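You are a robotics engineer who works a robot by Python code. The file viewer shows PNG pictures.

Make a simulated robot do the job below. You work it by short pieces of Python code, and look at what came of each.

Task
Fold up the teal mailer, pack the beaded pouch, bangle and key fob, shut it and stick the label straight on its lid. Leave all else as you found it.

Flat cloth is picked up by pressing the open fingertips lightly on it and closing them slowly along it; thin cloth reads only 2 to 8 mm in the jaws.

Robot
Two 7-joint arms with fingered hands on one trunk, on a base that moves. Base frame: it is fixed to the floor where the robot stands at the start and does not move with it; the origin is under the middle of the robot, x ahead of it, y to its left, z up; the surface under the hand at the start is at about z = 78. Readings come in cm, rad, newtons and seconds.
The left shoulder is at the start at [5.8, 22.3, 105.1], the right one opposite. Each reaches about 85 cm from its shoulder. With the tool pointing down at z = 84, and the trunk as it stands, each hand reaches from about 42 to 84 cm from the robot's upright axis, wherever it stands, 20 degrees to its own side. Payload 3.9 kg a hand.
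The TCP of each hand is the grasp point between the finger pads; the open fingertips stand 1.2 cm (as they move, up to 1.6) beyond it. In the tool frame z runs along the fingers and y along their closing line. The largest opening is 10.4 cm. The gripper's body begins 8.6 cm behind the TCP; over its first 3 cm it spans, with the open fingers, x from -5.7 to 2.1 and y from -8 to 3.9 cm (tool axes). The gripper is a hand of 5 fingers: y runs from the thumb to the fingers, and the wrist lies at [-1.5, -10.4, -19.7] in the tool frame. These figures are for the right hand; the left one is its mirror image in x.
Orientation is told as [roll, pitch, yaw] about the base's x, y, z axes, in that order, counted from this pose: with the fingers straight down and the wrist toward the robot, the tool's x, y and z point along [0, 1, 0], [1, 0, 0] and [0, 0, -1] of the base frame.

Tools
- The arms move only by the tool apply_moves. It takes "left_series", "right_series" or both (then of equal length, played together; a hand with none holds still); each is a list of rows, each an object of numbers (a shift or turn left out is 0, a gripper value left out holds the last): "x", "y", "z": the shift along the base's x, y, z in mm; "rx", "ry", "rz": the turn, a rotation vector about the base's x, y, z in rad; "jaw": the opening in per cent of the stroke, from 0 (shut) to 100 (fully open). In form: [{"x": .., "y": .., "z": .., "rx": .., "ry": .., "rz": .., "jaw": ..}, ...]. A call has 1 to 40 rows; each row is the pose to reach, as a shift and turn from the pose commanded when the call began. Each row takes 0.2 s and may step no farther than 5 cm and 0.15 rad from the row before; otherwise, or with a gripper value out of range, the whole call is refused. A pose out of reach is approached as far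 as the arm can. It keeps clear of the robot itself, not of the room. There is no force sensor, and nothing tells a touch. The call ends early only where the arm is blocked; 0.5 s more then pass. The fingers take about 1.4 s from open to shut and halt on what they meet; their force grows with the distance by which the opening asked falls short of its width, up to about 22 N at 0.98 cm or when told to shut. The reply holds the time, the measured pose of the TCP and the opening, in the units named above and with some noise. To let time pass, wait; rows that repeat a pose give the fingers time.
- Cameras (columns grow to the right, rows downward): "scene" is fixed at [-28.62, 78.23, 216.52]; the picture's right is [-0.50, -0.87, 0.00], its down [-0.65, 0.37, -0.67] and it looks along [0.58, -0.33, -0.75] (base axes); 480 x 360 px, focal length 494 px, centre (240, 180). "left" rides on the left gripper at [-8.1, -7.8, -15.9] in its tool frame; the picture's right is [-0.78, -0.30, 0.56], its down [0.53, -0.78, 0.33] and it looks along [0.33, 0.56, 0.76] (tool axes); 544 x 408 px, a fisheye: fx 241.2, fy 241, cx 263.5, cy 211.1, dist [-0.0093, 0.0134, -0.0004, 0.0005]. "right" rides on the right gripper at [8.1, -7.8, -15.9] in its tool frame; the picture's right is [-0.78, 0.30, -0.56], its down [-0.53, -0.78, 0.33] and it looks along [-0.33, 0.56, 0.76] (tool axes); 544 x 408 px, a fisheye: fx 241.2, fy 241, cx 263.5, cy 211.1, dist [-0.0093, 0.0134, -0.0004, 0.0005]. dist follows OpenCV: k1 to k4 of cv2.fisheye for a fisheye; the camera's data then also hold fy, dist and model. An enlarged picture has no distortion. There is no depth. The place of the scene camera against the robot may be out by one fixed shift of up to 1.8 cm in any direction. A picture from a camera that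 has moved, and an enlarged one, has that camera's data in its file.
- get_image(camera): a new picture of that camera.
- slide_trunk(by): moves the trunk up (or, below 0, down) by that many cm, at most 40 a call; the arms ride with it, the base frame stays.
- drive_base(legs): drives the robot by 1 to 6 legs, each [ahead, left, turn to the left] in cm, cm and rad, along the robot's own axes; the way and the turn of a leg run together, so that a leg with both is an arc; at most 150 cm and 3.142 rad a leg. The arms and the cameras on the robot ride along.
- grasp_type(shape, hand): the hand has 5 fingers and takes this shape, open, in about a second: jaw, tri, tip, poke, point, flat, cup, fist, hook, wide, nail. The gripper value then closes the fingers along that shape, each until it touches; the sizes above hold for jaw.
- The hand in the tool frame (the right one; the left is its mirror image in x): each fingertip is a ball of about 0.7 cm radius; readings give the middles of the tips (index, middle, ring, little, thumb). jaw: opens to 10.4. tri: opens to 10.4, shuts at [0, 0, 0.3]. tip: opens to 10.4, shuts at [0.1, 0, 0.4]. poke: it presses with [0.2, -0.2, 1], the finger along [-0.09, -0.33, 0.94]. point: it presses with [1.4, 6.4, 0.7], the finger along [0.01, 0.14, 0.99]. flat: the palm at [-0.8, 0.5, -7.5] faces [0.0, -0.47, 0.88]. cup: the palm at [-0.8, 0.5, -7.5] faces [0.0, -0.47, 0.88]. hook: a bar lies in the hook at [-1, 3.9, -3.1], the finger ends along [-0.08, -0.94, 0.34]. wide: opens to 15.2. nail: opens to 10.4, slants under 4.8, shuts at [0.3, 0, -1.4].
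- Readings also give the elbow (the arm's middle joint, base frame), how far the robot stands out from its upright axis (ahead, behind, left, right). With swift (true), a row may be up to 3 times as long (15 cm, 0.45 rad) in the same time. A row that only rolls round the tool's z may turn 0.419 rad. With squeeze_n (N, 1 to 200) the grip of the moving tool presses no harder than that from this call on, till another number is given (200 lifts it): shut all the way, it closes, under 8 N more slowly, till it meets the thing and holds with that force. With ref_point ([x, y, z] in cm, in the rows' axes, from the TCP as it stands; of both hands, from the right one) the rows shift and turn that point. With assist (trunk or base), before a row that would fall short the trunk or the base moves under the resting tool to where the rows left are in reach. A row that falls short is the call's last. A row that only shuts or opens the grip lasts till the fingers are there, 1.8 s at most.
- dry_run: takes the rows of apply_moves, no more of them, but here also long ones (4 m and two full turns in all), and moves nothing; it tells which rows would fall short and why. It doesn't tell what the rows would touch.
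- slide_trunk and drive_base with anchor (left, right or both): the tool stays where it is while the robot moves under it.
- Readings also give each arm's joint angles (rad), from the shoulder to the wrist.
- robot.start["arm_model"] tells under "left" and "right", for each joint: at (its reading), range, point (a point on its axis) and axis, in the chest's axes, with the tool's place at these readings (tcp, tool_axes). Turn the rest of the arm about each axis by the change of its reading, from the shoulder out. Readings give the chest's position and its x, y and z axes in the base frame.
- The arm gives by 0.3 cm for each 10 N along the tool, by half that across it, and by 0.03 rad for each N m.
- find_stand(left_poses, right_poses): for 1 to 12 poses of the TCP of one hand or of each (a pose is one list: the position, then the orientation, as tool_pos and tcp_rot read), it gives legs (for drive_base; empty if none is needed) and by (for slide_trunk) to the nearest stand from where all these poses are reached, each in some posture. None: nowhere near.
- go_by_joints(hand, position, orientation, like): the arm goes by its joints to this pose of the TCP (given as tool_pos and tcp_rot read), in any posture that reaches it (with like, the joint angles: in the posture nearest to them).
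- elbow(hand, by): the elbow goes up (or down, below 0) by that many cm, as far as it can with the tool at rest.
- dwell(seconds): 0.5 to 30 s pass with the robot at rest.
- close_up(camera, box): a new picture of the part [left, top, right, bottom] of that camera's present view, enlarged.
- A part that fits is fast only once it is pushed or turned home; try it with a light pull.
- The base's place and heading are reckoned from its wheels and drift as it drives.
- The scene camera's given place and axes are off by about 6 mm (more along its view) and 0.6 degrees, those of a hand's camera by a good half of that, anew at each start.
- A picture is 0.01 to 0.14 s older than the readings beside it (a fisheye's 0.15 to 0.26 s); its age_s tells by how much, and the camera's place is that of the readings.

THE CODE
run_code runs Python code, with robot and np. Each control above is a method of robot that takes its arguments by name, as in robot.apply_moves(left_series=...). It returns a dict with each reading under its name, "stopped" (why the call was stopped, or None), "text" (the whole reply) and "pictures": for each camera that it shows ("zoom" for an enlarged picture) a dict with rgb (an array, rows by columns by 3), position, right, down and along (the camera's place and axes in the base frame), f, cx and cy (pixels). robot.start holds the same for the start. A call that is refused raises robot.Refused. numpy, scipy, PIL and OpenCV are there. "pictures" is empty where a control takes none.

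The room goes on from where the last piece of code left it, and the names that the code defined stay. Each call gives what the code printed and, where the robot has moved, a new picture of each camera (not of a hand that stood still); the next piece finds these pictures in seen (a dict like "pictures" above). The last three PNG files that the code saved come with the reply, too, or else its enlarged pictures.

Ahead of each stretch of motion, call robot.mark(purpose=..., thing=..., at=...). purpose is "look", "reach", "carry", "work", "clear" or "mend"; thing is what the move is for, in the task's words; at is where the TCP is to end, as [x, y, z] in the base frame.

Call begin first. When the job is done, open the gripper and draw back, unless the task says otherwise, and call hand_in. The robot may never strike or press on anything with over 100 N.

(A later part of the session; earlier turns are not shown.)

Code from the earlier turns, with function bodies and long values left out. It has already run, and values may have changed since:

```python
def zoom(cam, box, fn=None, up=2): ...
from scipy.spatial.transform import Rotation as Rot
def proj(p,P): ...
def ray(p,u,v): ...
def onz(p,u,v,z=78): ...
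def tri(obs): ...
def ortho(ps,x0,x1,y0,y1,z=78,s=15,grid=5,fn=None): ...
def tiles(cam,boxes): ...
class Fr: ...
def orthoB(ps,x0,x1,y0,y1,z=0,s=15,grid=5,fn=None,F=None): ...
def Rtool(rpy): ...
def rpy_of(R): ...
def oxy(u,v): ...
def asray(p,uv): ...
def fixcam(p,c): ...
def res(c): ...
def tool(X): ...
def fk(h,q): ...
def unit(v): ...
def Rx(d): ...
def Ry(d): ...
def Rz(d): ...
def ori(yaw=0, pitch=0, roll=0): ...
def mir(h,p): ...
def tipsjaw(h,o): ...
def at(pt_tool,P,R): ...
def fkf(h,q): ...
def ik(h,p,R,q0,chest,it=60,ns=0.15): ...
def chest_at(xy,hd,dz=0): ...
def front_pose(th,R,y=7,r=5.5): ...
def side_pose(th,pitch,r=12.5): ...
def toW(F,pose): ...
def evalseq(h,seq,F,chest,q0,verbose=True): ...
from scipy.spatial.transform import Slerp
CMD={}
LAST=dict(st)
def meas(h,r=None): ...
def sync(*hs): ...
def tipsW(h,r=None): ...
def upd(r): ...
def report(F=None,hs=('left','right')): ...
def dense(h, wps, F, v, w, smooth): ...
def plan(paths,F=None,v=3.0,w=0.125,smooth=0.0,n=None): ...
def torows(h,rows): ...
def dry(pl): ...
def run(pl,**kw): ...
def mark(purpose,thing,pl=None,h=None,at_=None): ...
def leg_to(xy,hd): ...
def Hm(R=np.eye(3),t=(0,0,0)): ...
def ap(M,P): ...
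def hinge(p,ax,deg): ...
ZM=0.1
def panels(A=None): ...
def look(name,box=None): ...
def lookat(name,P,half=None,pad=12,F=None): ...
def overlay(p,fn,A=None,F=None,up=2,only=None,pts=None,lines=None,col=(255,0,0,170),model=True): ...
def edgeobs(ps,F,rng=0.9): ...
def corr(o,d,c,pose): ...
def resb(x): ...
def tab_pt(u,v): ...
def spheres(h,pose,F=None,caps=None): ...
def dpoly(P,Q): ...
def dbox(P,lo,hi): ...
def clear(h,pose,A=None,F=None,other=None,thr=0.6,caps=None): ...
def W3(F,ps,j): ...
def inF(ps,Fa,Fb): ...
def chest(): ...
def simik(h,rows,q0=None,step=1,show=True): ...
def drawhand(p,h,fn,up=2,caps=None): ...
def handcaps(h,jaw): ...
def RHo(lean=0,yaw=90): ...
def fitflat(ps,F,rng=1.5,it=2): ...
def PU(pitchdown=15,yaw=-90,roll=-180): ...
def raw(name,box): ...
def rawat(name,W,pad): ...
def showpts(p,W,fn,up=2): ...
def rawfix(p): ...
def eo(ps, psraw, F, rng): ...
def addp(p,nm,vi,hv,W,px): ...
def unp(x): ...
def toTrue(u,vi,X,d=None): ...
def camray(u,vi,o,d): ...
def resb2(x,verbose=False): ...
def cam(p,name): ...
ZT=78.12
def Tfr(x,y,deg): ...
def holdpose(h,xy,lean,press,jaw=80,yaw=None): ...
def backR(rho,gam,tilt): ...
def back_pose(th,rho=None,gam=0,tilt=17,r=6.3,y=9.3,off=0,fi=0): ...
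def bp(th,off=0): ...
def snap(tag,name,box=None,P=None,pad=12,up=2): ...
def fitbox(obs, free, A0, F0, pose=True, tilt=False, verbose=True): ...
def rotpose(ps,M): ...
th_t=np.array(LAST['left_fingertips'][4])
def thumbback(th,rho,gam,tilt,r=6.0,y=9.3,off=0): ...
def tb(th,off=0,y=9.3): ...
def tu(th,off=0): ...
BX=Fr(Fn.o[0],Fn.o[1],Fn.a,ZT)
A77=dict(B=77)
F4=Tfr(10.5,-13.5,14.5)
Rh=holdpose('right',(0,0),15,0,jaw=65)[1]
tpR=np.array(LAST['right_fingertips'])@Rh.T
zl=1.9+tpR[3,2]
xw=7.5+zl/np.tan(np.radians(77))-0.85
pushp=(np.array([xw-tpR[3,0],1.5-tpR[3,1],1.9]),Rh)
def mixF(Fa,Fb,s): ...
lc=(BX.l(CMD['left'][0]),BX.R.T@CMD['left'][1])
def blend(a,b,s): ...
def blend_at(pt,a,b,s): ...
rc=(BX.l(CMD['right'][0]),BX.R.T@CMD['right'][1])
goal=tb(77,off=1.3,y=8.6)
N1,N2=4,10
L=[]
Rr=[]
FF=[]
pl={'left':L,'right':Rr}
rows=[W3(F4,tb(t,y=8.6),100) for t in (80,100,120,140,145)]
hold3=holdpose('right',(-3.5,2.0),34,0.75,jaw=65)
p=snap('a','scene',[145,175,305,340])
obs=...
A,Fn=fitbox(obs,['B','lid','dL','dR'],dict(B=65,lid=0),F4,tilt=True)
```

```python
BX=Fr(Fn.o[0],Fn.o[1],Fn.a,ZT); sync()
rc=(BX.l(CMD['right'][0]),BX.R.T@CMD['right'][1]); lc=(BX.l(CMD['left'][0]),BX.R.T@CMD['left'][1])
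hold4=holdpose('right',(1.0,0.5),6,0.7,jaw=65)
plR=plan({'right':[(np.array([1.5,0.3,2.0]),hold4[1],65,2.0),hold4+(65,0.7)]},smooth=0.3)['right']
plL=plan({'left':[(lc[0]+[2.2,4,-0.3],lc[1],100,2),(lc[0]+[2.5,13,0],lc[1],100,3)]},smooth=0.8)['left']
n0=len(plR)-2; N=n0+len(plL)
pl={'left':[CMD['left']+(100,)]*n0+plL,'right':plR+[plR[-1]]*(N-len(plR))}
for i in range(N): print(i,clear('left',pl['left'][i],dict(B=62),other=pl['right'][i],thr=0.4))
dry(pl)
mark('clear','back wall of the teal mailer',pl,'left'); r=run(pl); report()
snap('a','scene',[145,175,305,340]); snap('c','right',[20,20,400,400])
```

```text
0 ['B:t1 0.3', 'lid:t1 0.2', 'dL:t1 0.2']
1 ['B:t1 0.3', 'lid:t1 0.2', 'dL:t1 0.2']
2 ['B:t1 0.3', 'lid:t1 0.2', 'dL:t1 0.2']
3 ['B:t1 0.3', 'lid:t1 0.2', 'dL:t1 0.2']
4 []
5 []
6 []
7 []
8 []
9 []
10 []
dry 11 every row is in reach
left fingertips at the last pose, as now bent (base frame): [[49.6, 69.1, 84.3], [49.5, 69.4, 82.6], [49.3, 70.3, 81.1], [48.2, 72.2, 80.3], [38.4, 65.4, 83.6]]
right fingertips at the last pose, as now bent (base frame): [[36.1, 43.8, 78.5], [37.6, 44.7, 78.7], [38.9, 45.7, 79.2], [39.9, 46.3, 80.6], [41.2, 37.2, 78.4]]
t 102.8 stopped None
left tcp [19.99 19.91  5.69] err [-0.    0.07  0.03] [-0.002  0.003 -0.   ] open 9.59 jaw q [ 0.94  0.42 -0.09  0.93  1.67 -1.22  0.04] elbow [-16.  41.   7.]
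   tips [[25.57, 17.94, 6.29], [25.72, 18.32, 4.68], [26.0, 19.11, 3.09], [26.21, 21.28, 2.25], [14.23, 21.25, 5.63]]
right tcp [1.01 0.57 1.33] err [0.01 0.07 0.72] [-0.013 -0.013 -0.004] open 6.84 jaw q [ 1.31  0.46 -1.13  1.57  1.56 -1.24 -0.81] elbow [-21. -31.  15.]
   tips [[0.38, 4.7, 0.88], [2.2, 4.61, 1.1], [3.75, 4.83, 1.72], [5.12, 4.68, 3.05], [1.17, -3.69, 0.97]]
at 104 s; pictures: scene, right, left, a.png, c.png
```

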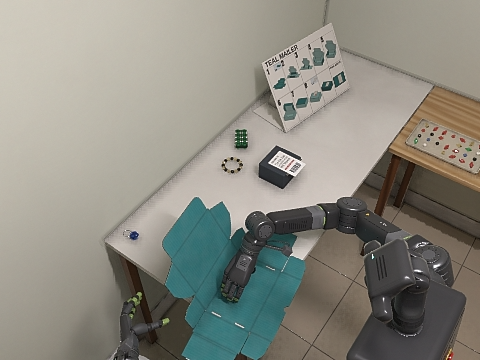

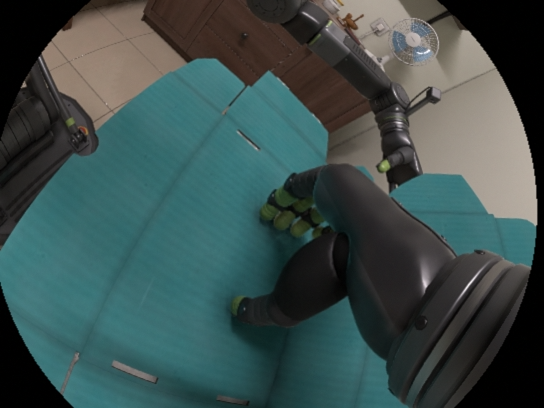

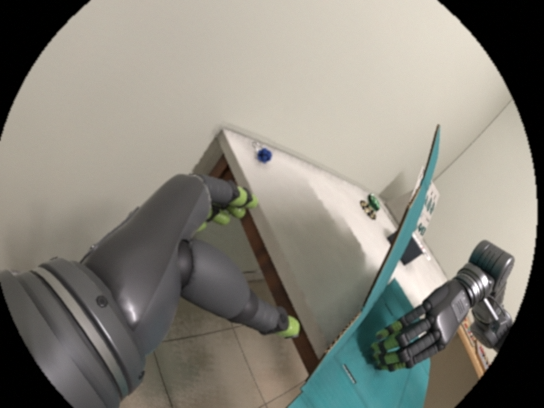

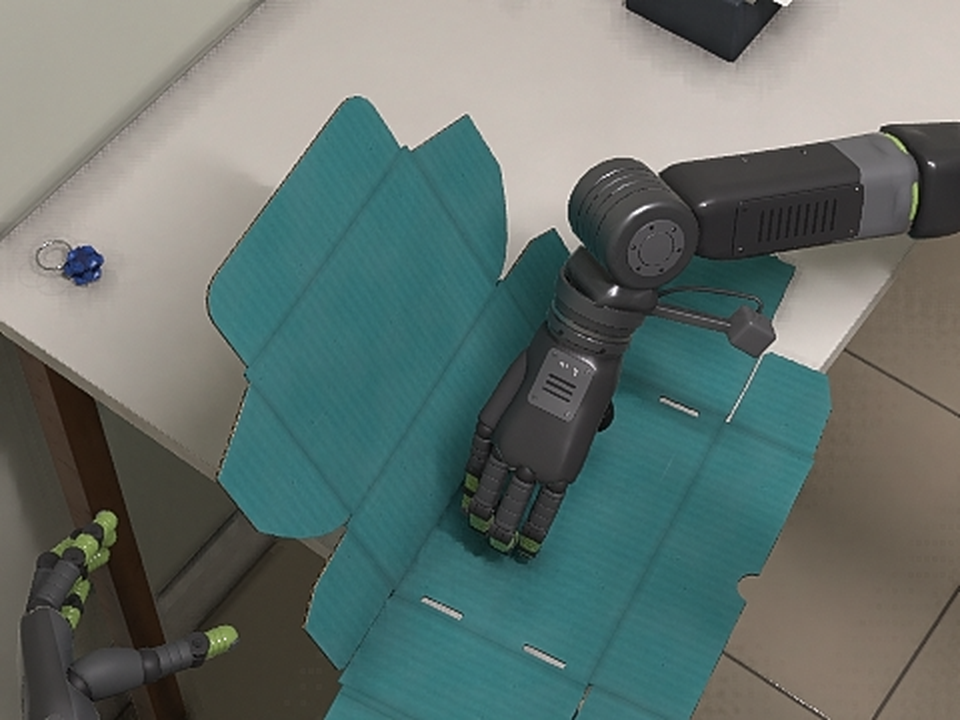

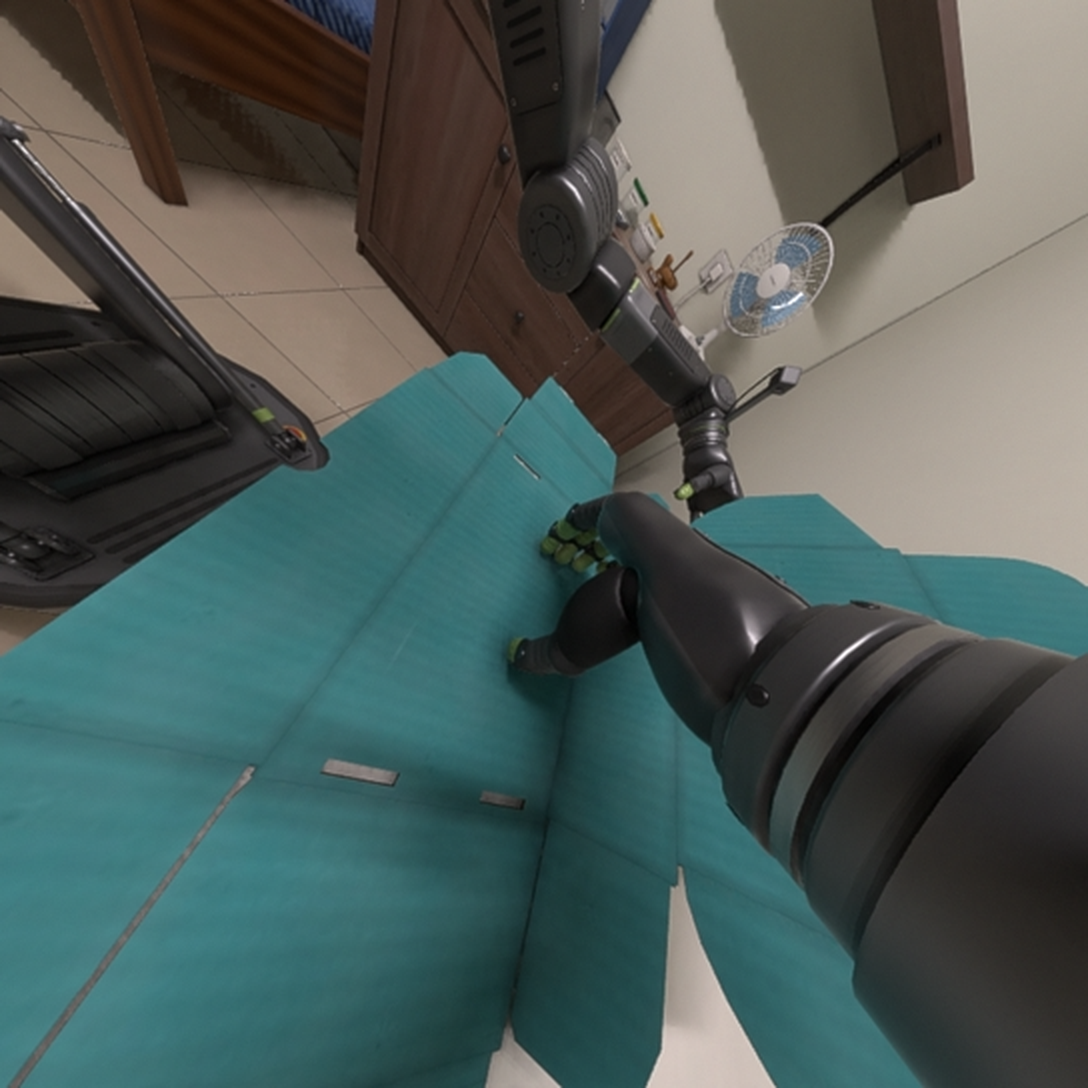

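```python
STATE=dict(B=62)
def fr_pose(th,r=5.7,y=6.5,off=0,R=None):
    R=ori(-60,np.interp(th,[0,120,180],[68,62,55]),np.interp(th,[0,90,180],[25,40,45])) if R is None else R
    t=np.radians(th); d=0.88+off
    return at(th_t,[-7.5-r*np.cos(t)-d*np.sin(t),y,0.1+r*np.sin(t)-d*np.cos(t)],R)
hold5=holdpose('right',(3.1,0.3),1,0.7,jaw=65); h5=W3(BX,(hold5[0]+[0,0,0.7],hold5[1]),65)
rows=[]
for th in (-18,0,30,60,90,120,150,172):
    x=W3(BX,fr_pose(th),100); rows.append(x); print(th,clear('left',x,dict(STATE,F=max(0,th)),other=h5),clear('right',h5,dict(STATE,F=max(0,th)))[2:])
lc=(BX.l(CMD['left'][0]),BX.R.T@CMD['left'][1]); e=fr_pose(-20)
lw=[(np.array([12,29,9.]),ori(-90,68,-60),100),(np.array([-6,29,9.5]),ori(-75,66,-10),100),at(th_t,[-19,17,1],e[1])+(100,),at(th_t,[-16,8.5,-2.6],e[1])+(100,),e+(100,1.8)]
plL=plan({'left':lw},smooth=1.2,v=3.6,w=0.14)['left']
rc=(BX.l(meas('right')[0]),BX.R.T@CMD['right'][1])
plR=plan({'right':[(rc[0]+[0.3,0,0.5],rc[1],65,0.7),(hold5[0]+[0,0,1.2],hold5[1],65,1.5),hold5+(65,0.7)]},smooth=0.3)['right']
pl={'left':plL,'right':plR+[plR[-1]]*(len(plL)-len(plR))}
for i in range(len(plL)):
    c=clear('left',pl['left'][i],STATE,other=pl['right'][i],thr=1.0)
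    if c: print(i,c)
q=simik('left',plL+rows); dry(pl)
print(robot.dry_run(left_series=torows('left',plL[::3]+rows))['text'][:300])
```

```text
-18 ['F:t1 -0.7', 'eFL:t1 0.2'] []
0 ['F:t1 -1.1'] []
30 ['F:t1 -0.5'] []
60 ['F:td -0.0'] []
90 ['F:td -0.0'] []
120 ['F:td -0.0'] []
150 ['F:td -0.0'] []
172 ['F:td -0.0'] []
19 ['F:t1 0.0', 'eFL:t1 0.5']
20 ['F:t1 -0.6', 'eFL:t1 0.1']
simik left worst margin,row,joint,err (np.float64(0.13), 15, 4, np.float64(0.0)) end q [ 0.39  0.3  -0.27  2.02  1.5  -1.07 -1.48]
dry 21 every row is in reach
left fingertips at the last pose, as now bent (base frame): [[25.6, 31.5, 85.0], [26.6, 32.7, 85.7], [27.2, 34.1, 86.6], [26.3, 36.1, 87.5], [24.4, 38.1, 75.3]]
right fingertips at the last pose, as now bent (base frame): [[38.0, 44.8, 78.5], [39.4, 45.7, 78.5], [40.7, 46.7, 78.9], [41.9, 47.5, 80.2], [43.1, 38.2, 78.4]]
every row is in reach
left fingertips at the last pose, as now bent (base frame): [[33.5, 34.3, 86.3], [34.7, 35.0, 87.3], [35.5, 35.9, 88.5], [35.0, 37.6, 90.2], [33.1, 44.0, 79.7]]
at 107 s; pictures: scene
```

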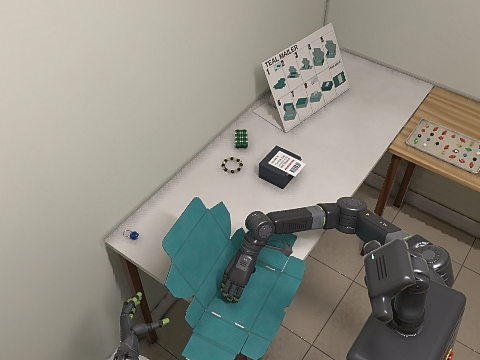

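```python
mark('reach','front wall of the teal mailer',pl,'left'); r=run(pl)
if not r['stopped']:
    sync('left')
    lw=[fr_pose(t)+(100,1.7) for t in range(-12,169,6)]
    pl=plan({'left':lw},smooth=0.4,w=0.11)
    mark('work','front wall of the teal mailer',pl); r=run(pl)
report(); print(LAST['left_fingertips'][4])
p=snap('a','scene',[165,200,325,360]); overlay(p,'a.png',dict(STATE,F=165)); p=snap('c','right',[60,40,380,400]); overlay(p,'c.png',dict(STATE,F=165))
```

```text
t 115.1 stopped None
left tcp [-4.63  2.57  6.23] err [-0.05  0.17  0.45] [ 0.001 -0.015  0.006] open 8.8 jaw q [ 0.41  0.38 -0.33  2.05  1.52 -0.98 -1.45] elbow [-29.  40.  -2.]
   tips [[-7.39, -1.81, 9.18], [-6.04, -1.79, 10.15], [-4.82, -1.49, 11.43], [-4.36, 0.13, 13.04], [-2.31, 5.68, 3.57]]
right tcp [3.14 0.22 1.3 ] err [ 0.04 -0.08  0.7 ] [-0.005 -0.011 -0.003] open 6.85 jaw q [ 1.36  0.38 -1.14  1.36  1.64 -1.31 -0.89] elbow [-20. -29.  16.]
   tips [[2.46, 4.35, 0.89], [4.29, 4.27, 0.96], [5.89, 4.49, 1.44], [7.38, 4.34, 2.65], [3.27, -4.04, 0.94]]
[0.37, -4.69, 0.22]
at 117 s; pictures: scene, right, left, a.png, c.png
```

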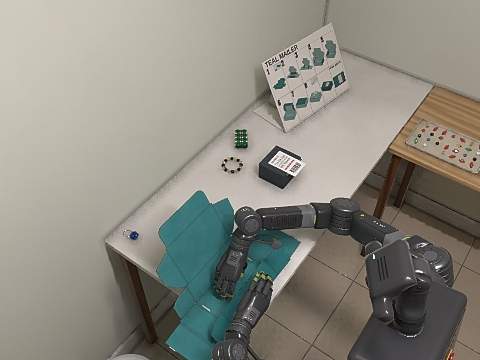

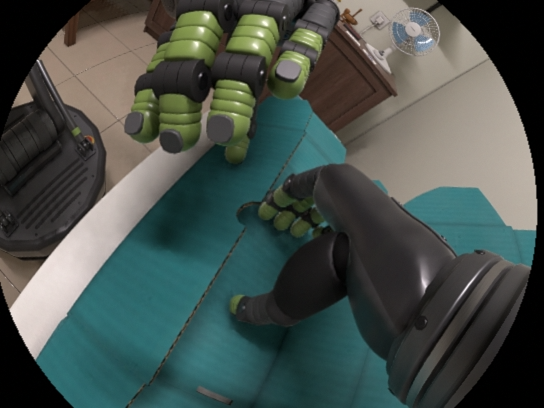

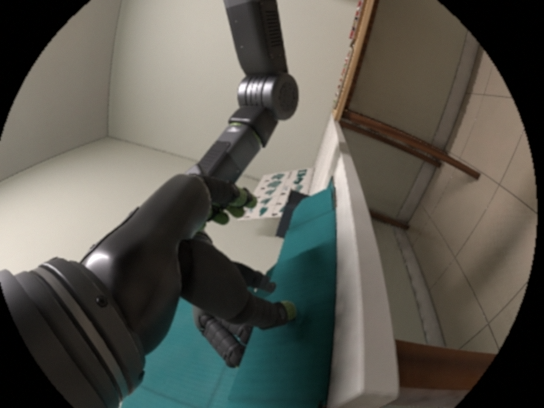

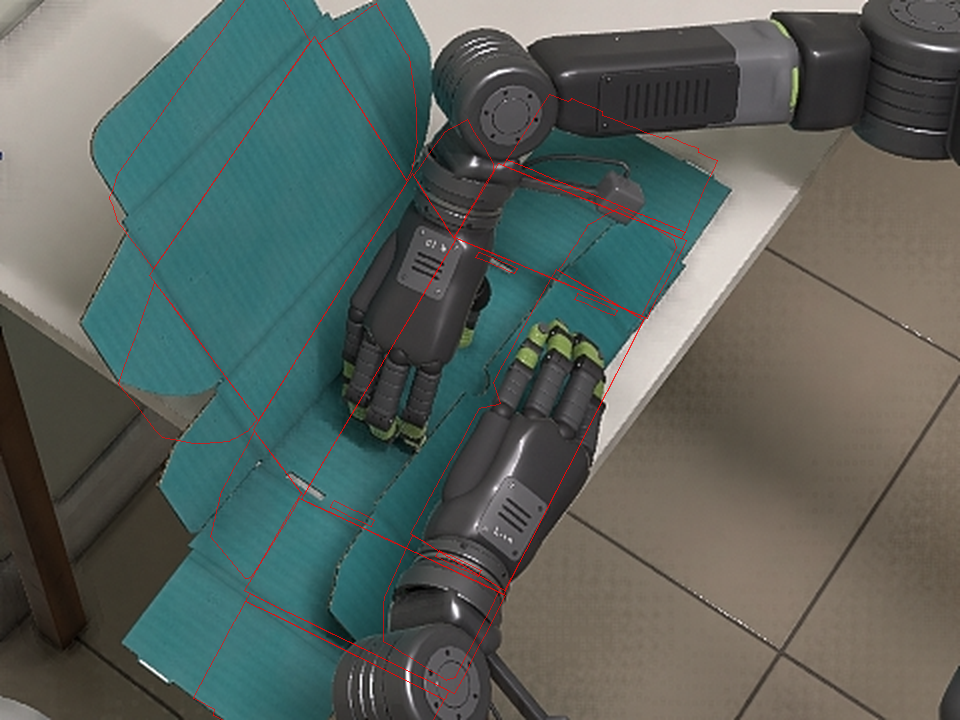

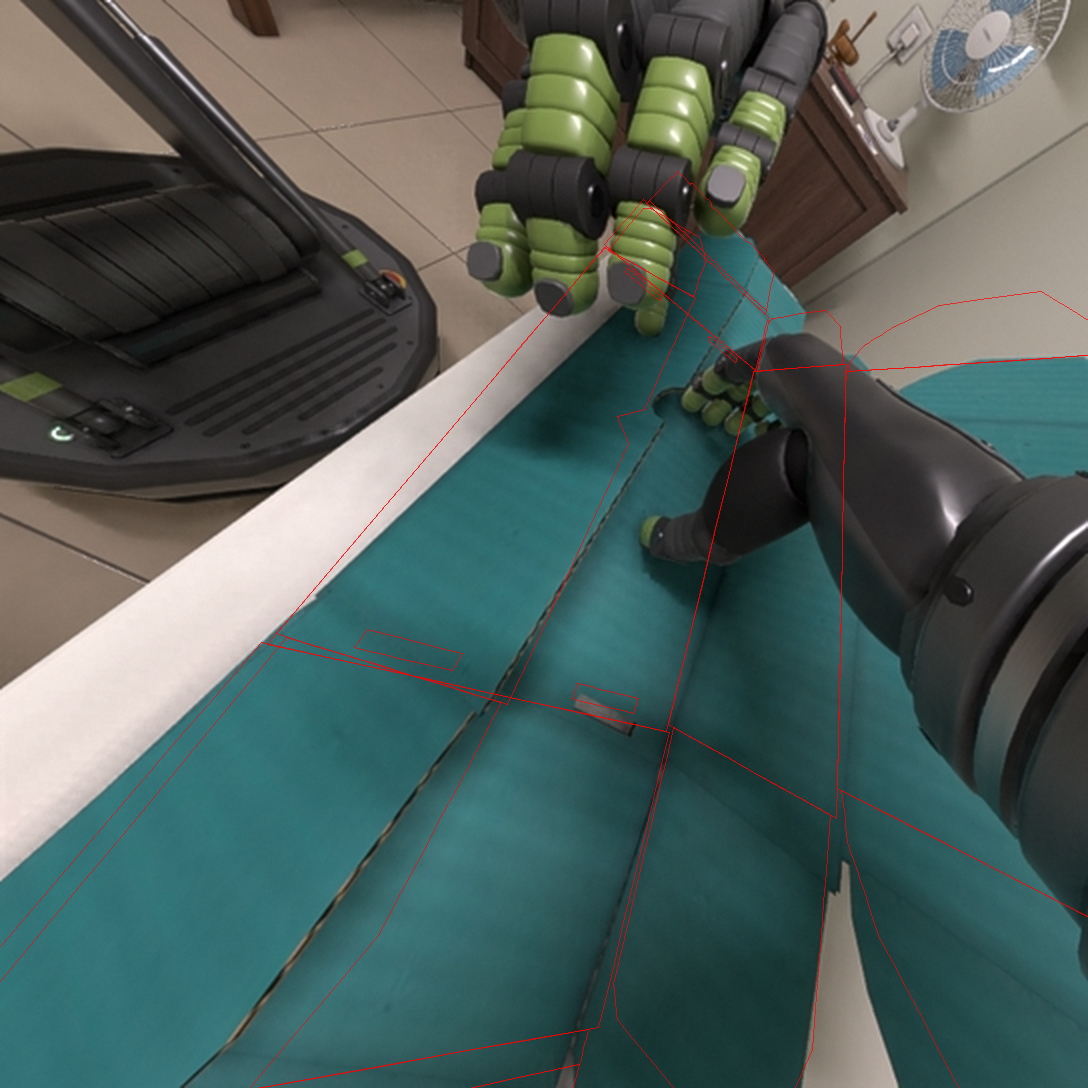

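```python
obs=[('a','iR',11,731,188),('a','iL',2,123,644),('a','oL',2,188,546),('a','oL',1,261,462),('a','dL',5,80,321),('a','dL',4,119,381),('a','B',2,219,383),('a','eBL',3,160,485),('a','lid',2,122,217),('a','eFL',3,332,612),('a','lid',3,326,15),
('c','B',3,835,892),('c','F',6,481,714),('c','F',0,316,597),('c','slotR1',2,632,735),('c','slotR1',3,573,711)]
A,Fn=fitbox(obs,['F','B','lid','eFL'],dict(B=62,F=150),BX,tilt=True)
print(Fn.l(tipsW('left')).round(2),Fn.l(tipsW('right')).round(2))
```

```text
a iR 11 0.15;  a iL 2 0.27;  a oL 2 0.32;  a oL 1 0.07;  a dL 5 0.07;  a dL 4 0.02;  a B 2 0.25;  a eBL 3 0.09;  a lid 2 0.23;  a eFL 3 0.14;  a lid 3 0.34;  c B 3 0.18;  c F 6 0.1;  c F 0 0.45;  c slotR1 2 0.06;  c slotR1 3 0.18;
pose in T [ 10.87 -12.17  -0.35] 0.6 tilt [ 0.1 -1.3] {'F': np.float64(136.4), 'B': np.float64(59.5), 'lid': np.float64(0.3), 'eFL': np.float64(-1.6)}
[[-8.87 -3.19  9.73]
 [-7.53 -2.97 10.68]
 [-6.33 -2.48 11.93]
 [-6.09 -0.81 13.53]
 [-5.11  4.96  4.02]] [[-0.25  4.36  1.24]
 [ 1.57  4.56  1.27]
 [ 3.13  5.02  1.71]
 [ 4.65  5.1   2.88]
 [ 1.81 -3.81  1.26]]
at 117 s; pictures: none, as the robot has not moved
```

```python
upd(robot.dwell(seconds=20)); report(); print(LAST['left_fingertips'][4])
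p=snap('a','scene',[165,200,325,360]); overlay(p,'a.png',A,Fn)
```

```text
t 139.1 stopped None
left tcp [-4.66  2.55  6.13] err [-0.08  0.15  0.35] [ 0.002 -0.01   0.003] open 8.83 jaw q [ 0.41  0.38 -0.33  2.05  1.52 -0.98 -1.45] elbow [-29.  40.  -2.]
   tips [[-7.41, -1.82, 9.08], [-6.06, -1.81, 10.05], [-4.83, -1.52, 11.32], [-4.36, 0.1, 12.93], [-2.66, 5.55, 3.23]]
right tcp [3.04 0.18 1.41] err [-0.06 -0.12  0.81] [-0.008 -0.01  -0.004] open 6.69 jaw q [ 1.36  0.38 -1.14  1.36  1.64 -1.31 -0.88] elbow [-20. -29.  16.]
   tips [[2.37, 4.31, 0.99], [4.2, 4.22, 1.06], [5.8, 4.44, 1.53], [7.28, 4.3, 2.74], [3.04, -3.97, 1.08]]
[-0.03, -4.62, 0.29]
at 140 s; pictures: scene, a.png
```

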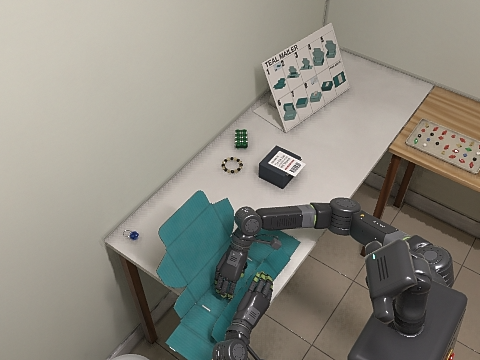

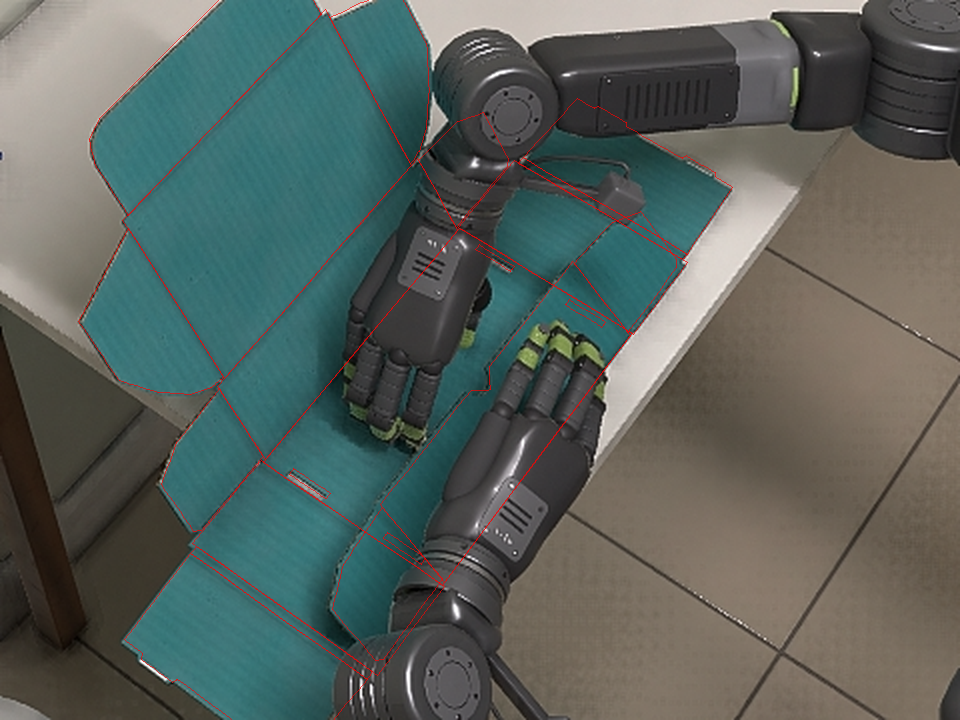

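```python
BX=Fr(Fn.o[0],Fn.o[1],Fn.a,ZT)
lw=[fr_pose(t,r=r_,y=5.6)+(100,2.0) for t,r_ in [(138,4.6),(125,5.0),(110,5.4),(95,5.7),(80,5.7),(62,5.7),(45,5.7)]]
pl=plan({'left':lw},smooth=0.4,w=0.11)
mark('clear','front wall of the teal mailer',pl); r=run(pl); report()
snap('a','scene',[165,200,325,360]); snap('c','right',[60,40,380,400]); snap('b','left',[170,160,420,408])
```

```text
t 142.3 stopped None
left tcp [-13.85   2.36   8.21] err [0.08 0.12 0.04] [-0.004 -0.003  0.001] open 9.94 jaw q [ 0.17  0.36 -0.2   2.17  1.78 -0.96 -1.58] elbow [-44.  35.  -4.]
   tips [[-15.92, -1.39, 12.33], [-14.51, -1.04, 13.15], [-13.24, -0.34, 14.2], [-12.83, 1.65, 15.34], [-12.16, 5.52, 3.56]]
right tcp [0.94 0.35 1.42] err [-0.02 -0.1   0.82] [-0.006 -0.009 -0.005] open 6.78 jaw q [ 1.36  0.38 -1.14  1.36  1.64 -1.31 -0.88] elbow [-17. -32.  16.]
   tips [[-0.34, 4.33, 1.0], [1.48, 4.52, 1.07], [3.03, 4.98, 1.54], [4.52, 5.06, 2.74], [1.56, -3.76, 1.09]]
at 142 s; pictures: scene, left, a.png, c.png, b.png
```

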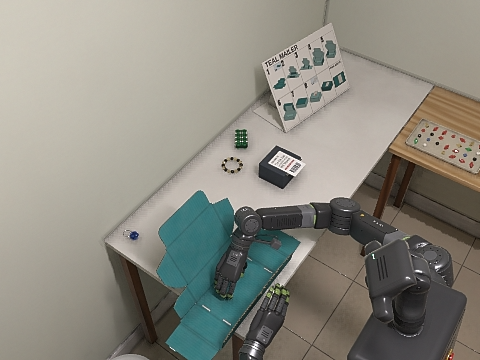

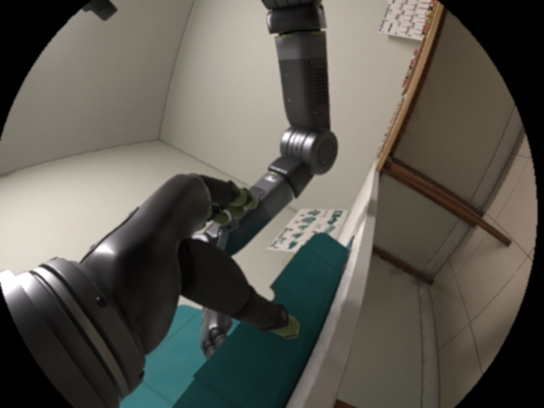

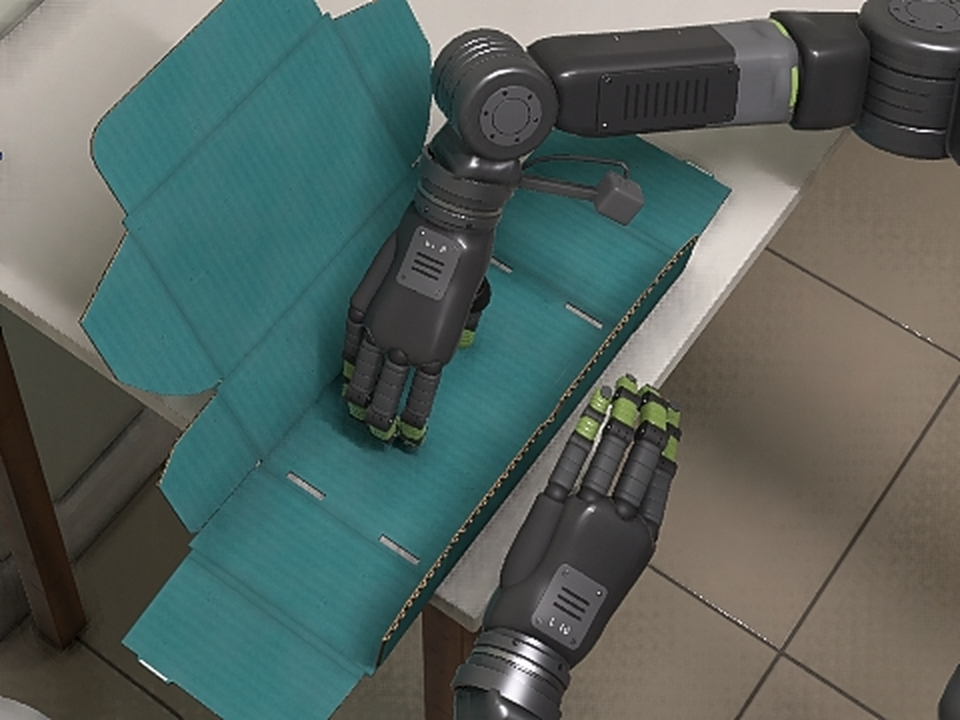

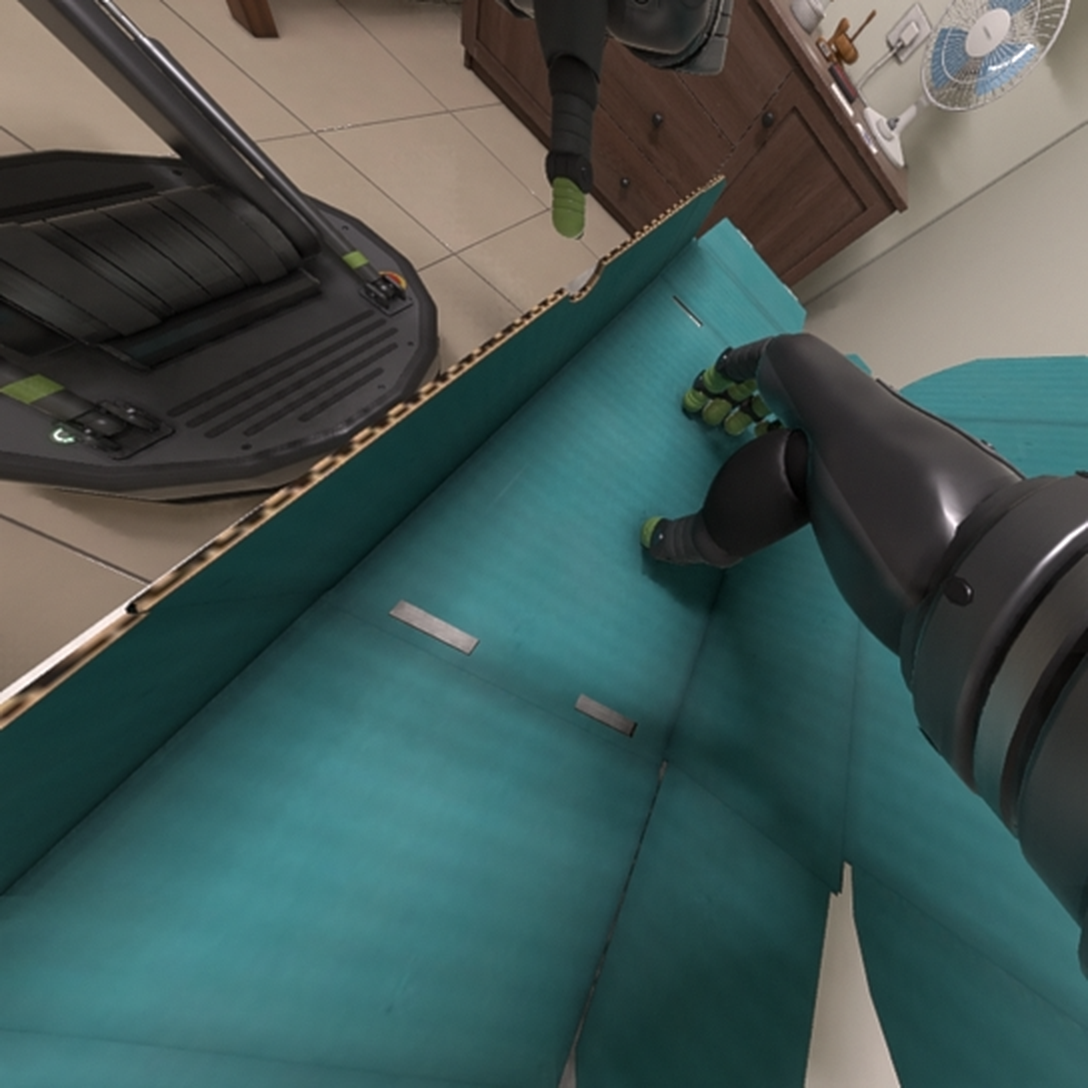

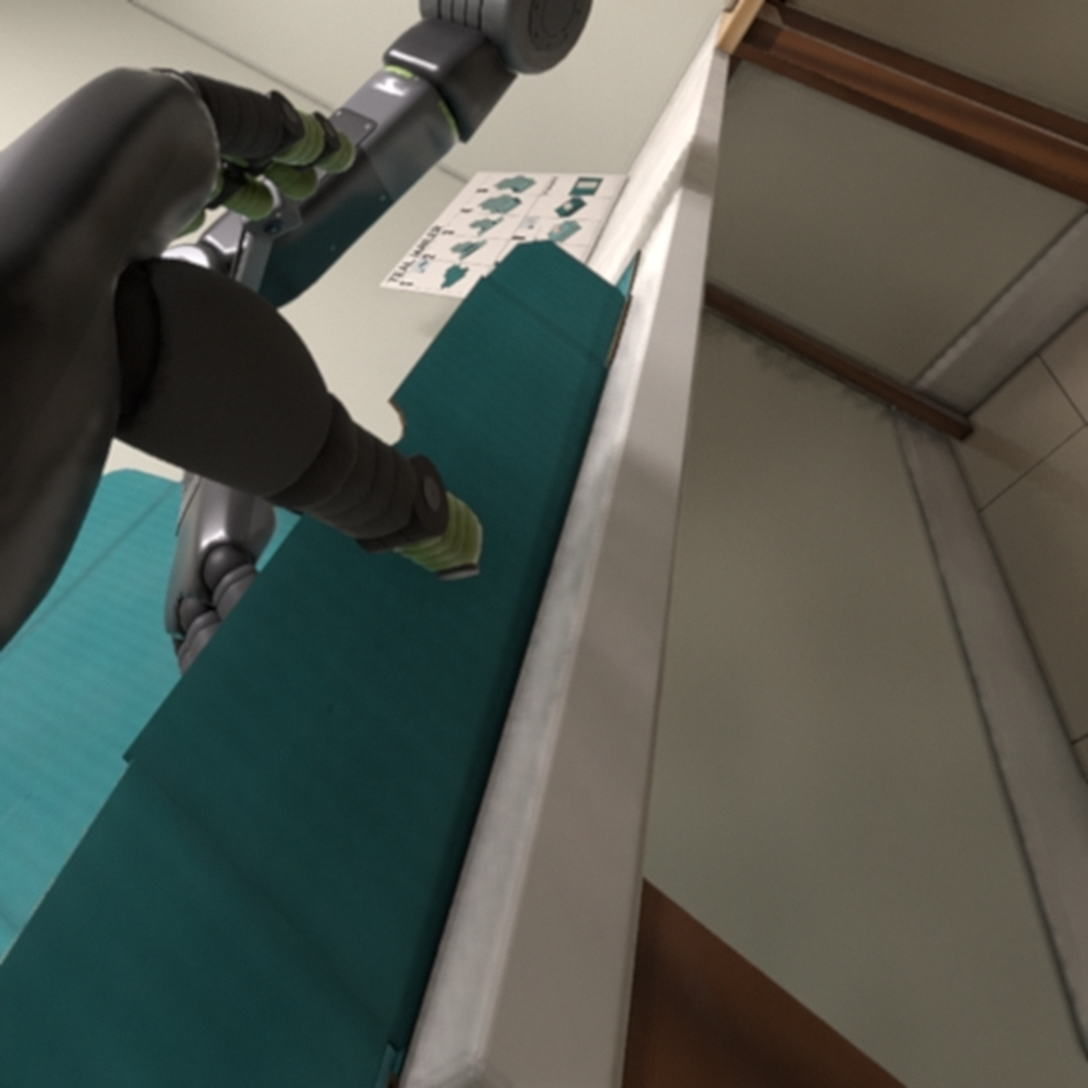

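```python
obs=[('a','iR',11,731,188),('a','iL',2,123,644),('a','oL',2,188,546),('a','oL',1,261,462),('a','dL',5,80,321),('a','B',2,219,383),('a','lid',2,122,217),('a','eFL',3,384,638),('a','eFR',3,696,238),
('c','B',3,837,892),('c','F',6,134,606),('c','slotR1',2,632,735),('c','slotR1',3,575,711),('c','oR',1,665,763),('c','slotR-1',2,389,615),('c','slotR-1',3,470,655),('c','eFL',3,724,178),('c','F',5,565,291),
('b','F',2,123,757),('b','F',6,484,276),('b','eFR',3,548,241),('b','eFR',4,519,243),('b','F',5,390,402)]
A,Fn=fitbox(obs,['F','B','lid','eFL','eFR'],dict(B=62,F=80),BX,tilt=False)
```

```text
a iR 11 0.34;  a iL 2 0.35;  a oL 2 0.27;  a oL 1 0.12;  a dL 5 0.1;  a B 2 0.24;  a lid 2 0.18;  a eFL 3 0.19;  a eFR 3 0.57;  c B 3 0.17;  c F 6 0.15;  c slotR1 2 0.1;  c slotR1 3 0.21;  c oR 1 0.06;  c slotR-1 2 0.16;  c slotR-1 3 0.14;  c eFL 3 0.35;  c F 5 0.1;  b F 2 0.33;  b F 6 0.4;  b eFR 3 0.3;  b eFR 4 0.36;  b F 5 0.4;
pose in T [ 10.82 -12.04  -0.01] 0.2 tilt [ 0. -0.] {'F': np.float64(81.4), 'B': np.float64(62.8), 'lid': np.float64(-2.3), 'eFL': np.float64(-0.9), 'eFR': np.float64(-0.8)}
at 142 s; pictures: none, as the robot has not moved
```

```python
BX=Fr(Fn.o[0],Fn.o[1],Fn.a,ZT); STATE=dict(F=81.4,B=62.5,lid=-1)
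upd(robot.dwell(seconds=5))
p=snap('c','right',[60,40,380,400]); overlay(p,'c.png',STATE)
```

```text
at 147 s; pictures: scene, c.png
```

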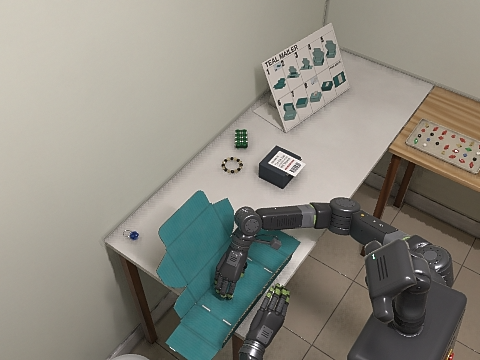

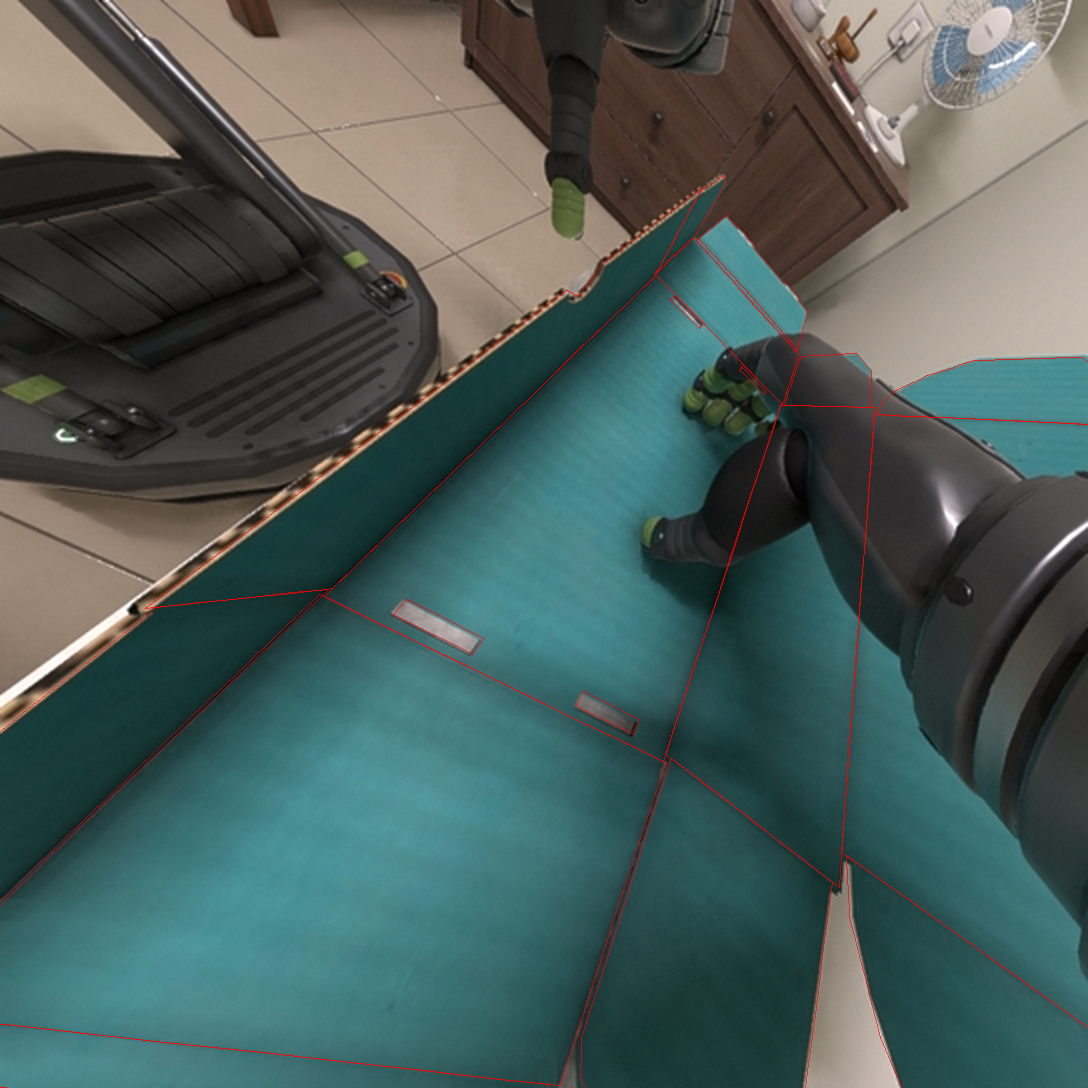

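```python
def sgn(h): return 1 if h=='left' else -1
def side_ori(h,pd=25,dyaw=0):   # fingers point at the box, thumb toward the robot
    s=sgn(h); return ori(-s*(90+dyaw),90-pd,-s*90)
def jaw_for(dist): return float(np.clip((dist-1.5)/10.35*100,0,100))
def wallM(w,ang): return hinge((-7.5,0,ZM),(0,1,0),ang) if w=='F' else hinge((7.5,0,ZM),(0,-1,0),ang)
def ear_pt(h,w,wa,beta,d,r,off=0.88):
    b=np.radians(beta); s=sgn(h); x=(-7.5-r) if w=='F' else 7.5+r
    return ap(wallM(w,wa),[x,s*(11.3+d*np.cos(b)+off*np.sin(b)),0.1+d*np.sin(b)-off*np.cos(b)])
def ear_pose(h,w,wa,beta,d=5.2,r=4.4,off=0.88,gap=0.0,pd=25,jopen=85):
    P=ear_pt(h,w,wa,beta,d,r,off); R=side_ori(h,pd)
    xw=(7.5+P[2]/np.tan(np.radians(wa))+0.85+gap)*(-1 if w=='F' else 1)   # where the supporting tip stands
    need=abs(P[0]-xw); extra=np.interp(beta,[0,70,100,112],[20,2.5,0.5,0])
    jaw=min(jopen,jaw_for(need+extra)); tp=tipsjaw(h,jaw*0.104)
    pt=(tp[0]*0.6+tp[1]*0.4) if w=='F' else tp[4]
    return at(pt,P,R)+(jaw,)
hold6=holdpose('right',(0.3,-4.3),7,0.85,jaw=80); h6=W3(BX,(hold6[0]+[0,0,0.85],hold6[1]),80)
rowsE=[]
for w,wa in (('F',88),('B',84)):
    for b in (0,30,60,90,110,125,145):
        x=ear_pose('left',w,wa,b); xw=W3(BX,x,x[2]); rowsE.append(xw)
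        print(w,b,x[0].round(1),round(x[2]),clear('left',xw,{**STATE,'eFL':85,w:wa,'e'+w+'L':b},other=h6,thr=0.4))
print(clear('right',h6,dict(F=90,B=86)))
evalseq('left',[(str(i),x[:2]) for i,x in enumerate(rowsE)],Fr(0,0,0,0),chest(),LAST['left_joint angles']);
```

```text
F 0 [-13.7  16.8   4.7] 85 ['eFL:f1m -0.1']
F 30 [-10.9  16.5   4.8] 85 ['eFL:f0d -0.2']
F 60 [-8.5 14.9  4.9] 81 ['eFL:f0d -0.2']
F 90 [-6.  12.5  4.9] 55 ['eFL:f0d -0.3']
F 110 [-5.5 10.7  4.9] 45 ['F:td 0.0', 'eFL:f0d -0.3']
F 125 [-5.7  9.3  4.9] 40 ['F:td -0.0', 'eFL:f0d -0.2']
F 145 [-6.2  7.9  4.9] 30 ['F:td -0.0', 'eFL:f0d -0.2']
B 0 [14.  16.7  4.5] 85 ['eBL:t1 -0.5']
B 30 [11.3 16.4  4.8] 85 ['eBL:td -0.0']
B 60 [ 8.9 14.9  5. ] 82 ['eBL:td -0.0']
B 90 [ 6.5 12.4  5.1] 56 ['eBL:td -0.0']
B 110 [ 5.9 10.6  5.1] 45 ['B:f0d -0.0', 'eBL:td -0.0']
B 125 [6.1 9.3 5.1] 40 ['B:f0d -0.1', 'eBL:td -0.0', 'dL:f0p -0.2']
B 145 [6.6 7.8 5. ] 30 ['B:f0d -0.1', 'eBL:td -0.0', 'dL:palm0 -1.3']
['table:f0d 0.1', 'base:f0d -0.1']
0      e=0.00 m=0.21(j4) [-0.15  0.79  0.12  2.3   1.44 -0.76  0.67] elbow [-41.  34.   5.] wr [-13.  23.  12.]
1      e=0.00 m=0.28(j4) [-0.02  0.78  0.04  2.23  1.42 -0.78  0.7 ] elbow [-38.  34.   4.] wr [-11.  23.  12.]
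2      e=0.00 m=0.33(j4) [ 0.12  0.76 -0.07  2.18  1.35 -0.79  0.76] elbow [-35.  33.   3.] wr [-8. 21. 12.]
3      e=0.00 m=0.39(j4) [ 0.25  0.71 -0.19  2.13  1.25 -0.8   0.83] elbow [-31.  32.   2.] wr [-6. 19. 12.]
4      e=0.00 m=0.39(j4) [ 0.3   0.68 -0.25  2.12  1.17 -0.8   0.89] elbow [-30.  31.   2.] wr [-5. 17. 12.]
5      e=0.00 m=0.38(j4) [ 0.32  0.66 -0.29  2.14  1.11 -0.79  0.94] elbow [-30.  31.   1.] wr [-5. 16. 12.]
6      e=0.00 m=0.35(j4) [ 0.33  0.65 -0.33  2.16  1.04 -0.79  1.  ] elbow [-29.  30.   1.] wr [-6. 14. 12.]
7      e=0.00 m=0.91(j2) [ 0.86  0.51 -0.37  1.25  1.54 -0.92  0.35] elbow [-15.  26.   6.] wr [14. 23. 11.]
8      e=0.00 m=0.94(j2) [ 0.77  0.54 -0.32  1.4   1.5  -0.92  0.43] elbow [-18.  27.   5.] wr [12. 23. 12.]
9      e=0.00 m=0.96(j2) [ 0.71  0.55 -0.32  1.53  1.43 -0.9   0.53] elbow [-19.  28.   4.] wr [ 9. 21. 12.]
10     e=0.00 m=0.85(j4) [ 0.65  0.56 -0.34  1.67  1.35 -0.86  0.65] elbow [-21.  28.   3.] wr [ 7. 19. 12.]
11     e=0.00 m=0.81(j4) [ 0.65  0.55 -0.38  1.7   1.3  -0.84  0.71] elbow [-21.  28.   3.] wr [ 6. 17. 12.]
12     e=0.00 m=0.81(j4) [ 0.67  0.54 -0.41  1.7   1.26 -0.82  0.74] elbow [-20.  27.   3.] wr [ 6. 16. 12.]
13     e=0.00 m=0.83(j4) [ 0.69  0.52 -0.45  1.68  1.23 -0.8   0.77] elbow [-19.  26.   3.] wr [ 7. 14. 12.]
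at 147 s; pictures: none, as the robot has not moved
```

```python
report()
p=snap('s','scene',[165,200,325,360]); overlay(p,'s_o.png',STATE)
```

```text
t 147.3 stopped None
left tcp [-13.82   2.12   8.2 ] err [0.08 0.11 0.03] [-0.004 -0.002 -0.001] open 9.94 jaw q [ 0.17  0.36 -0.2   2.17  1.78 -0.97 -1.58] elbow [-44.  34.  -4.]
   tips [[-15.86, -1.64, 12.33], [-14.46, -1.28, 13.14], [-13.18, -0.58, 14.19], [-12.78, 1.42, 15.33], [-12.15, 5.28, 3.55]]
right tcp [0.98 0.23 1.42] err [-0.03 -0.11  0.82] [-0.007 -0.011 -0.007] open 6.79 jaw q [ 1.36  0.38 -1.14  1.36  1.64 -1.31 -0.88] elbow [-17. -32.  16.]
   tips [[-0.32, 4.2, 1.0], [1.48, 4.45, 1.2], [3.04, 4.86, 1.54], [4.53, 4.95, 2.75], [1.62, -3.88, 1.1]]
at 147 s; pictures: s.png, s_o.png
```

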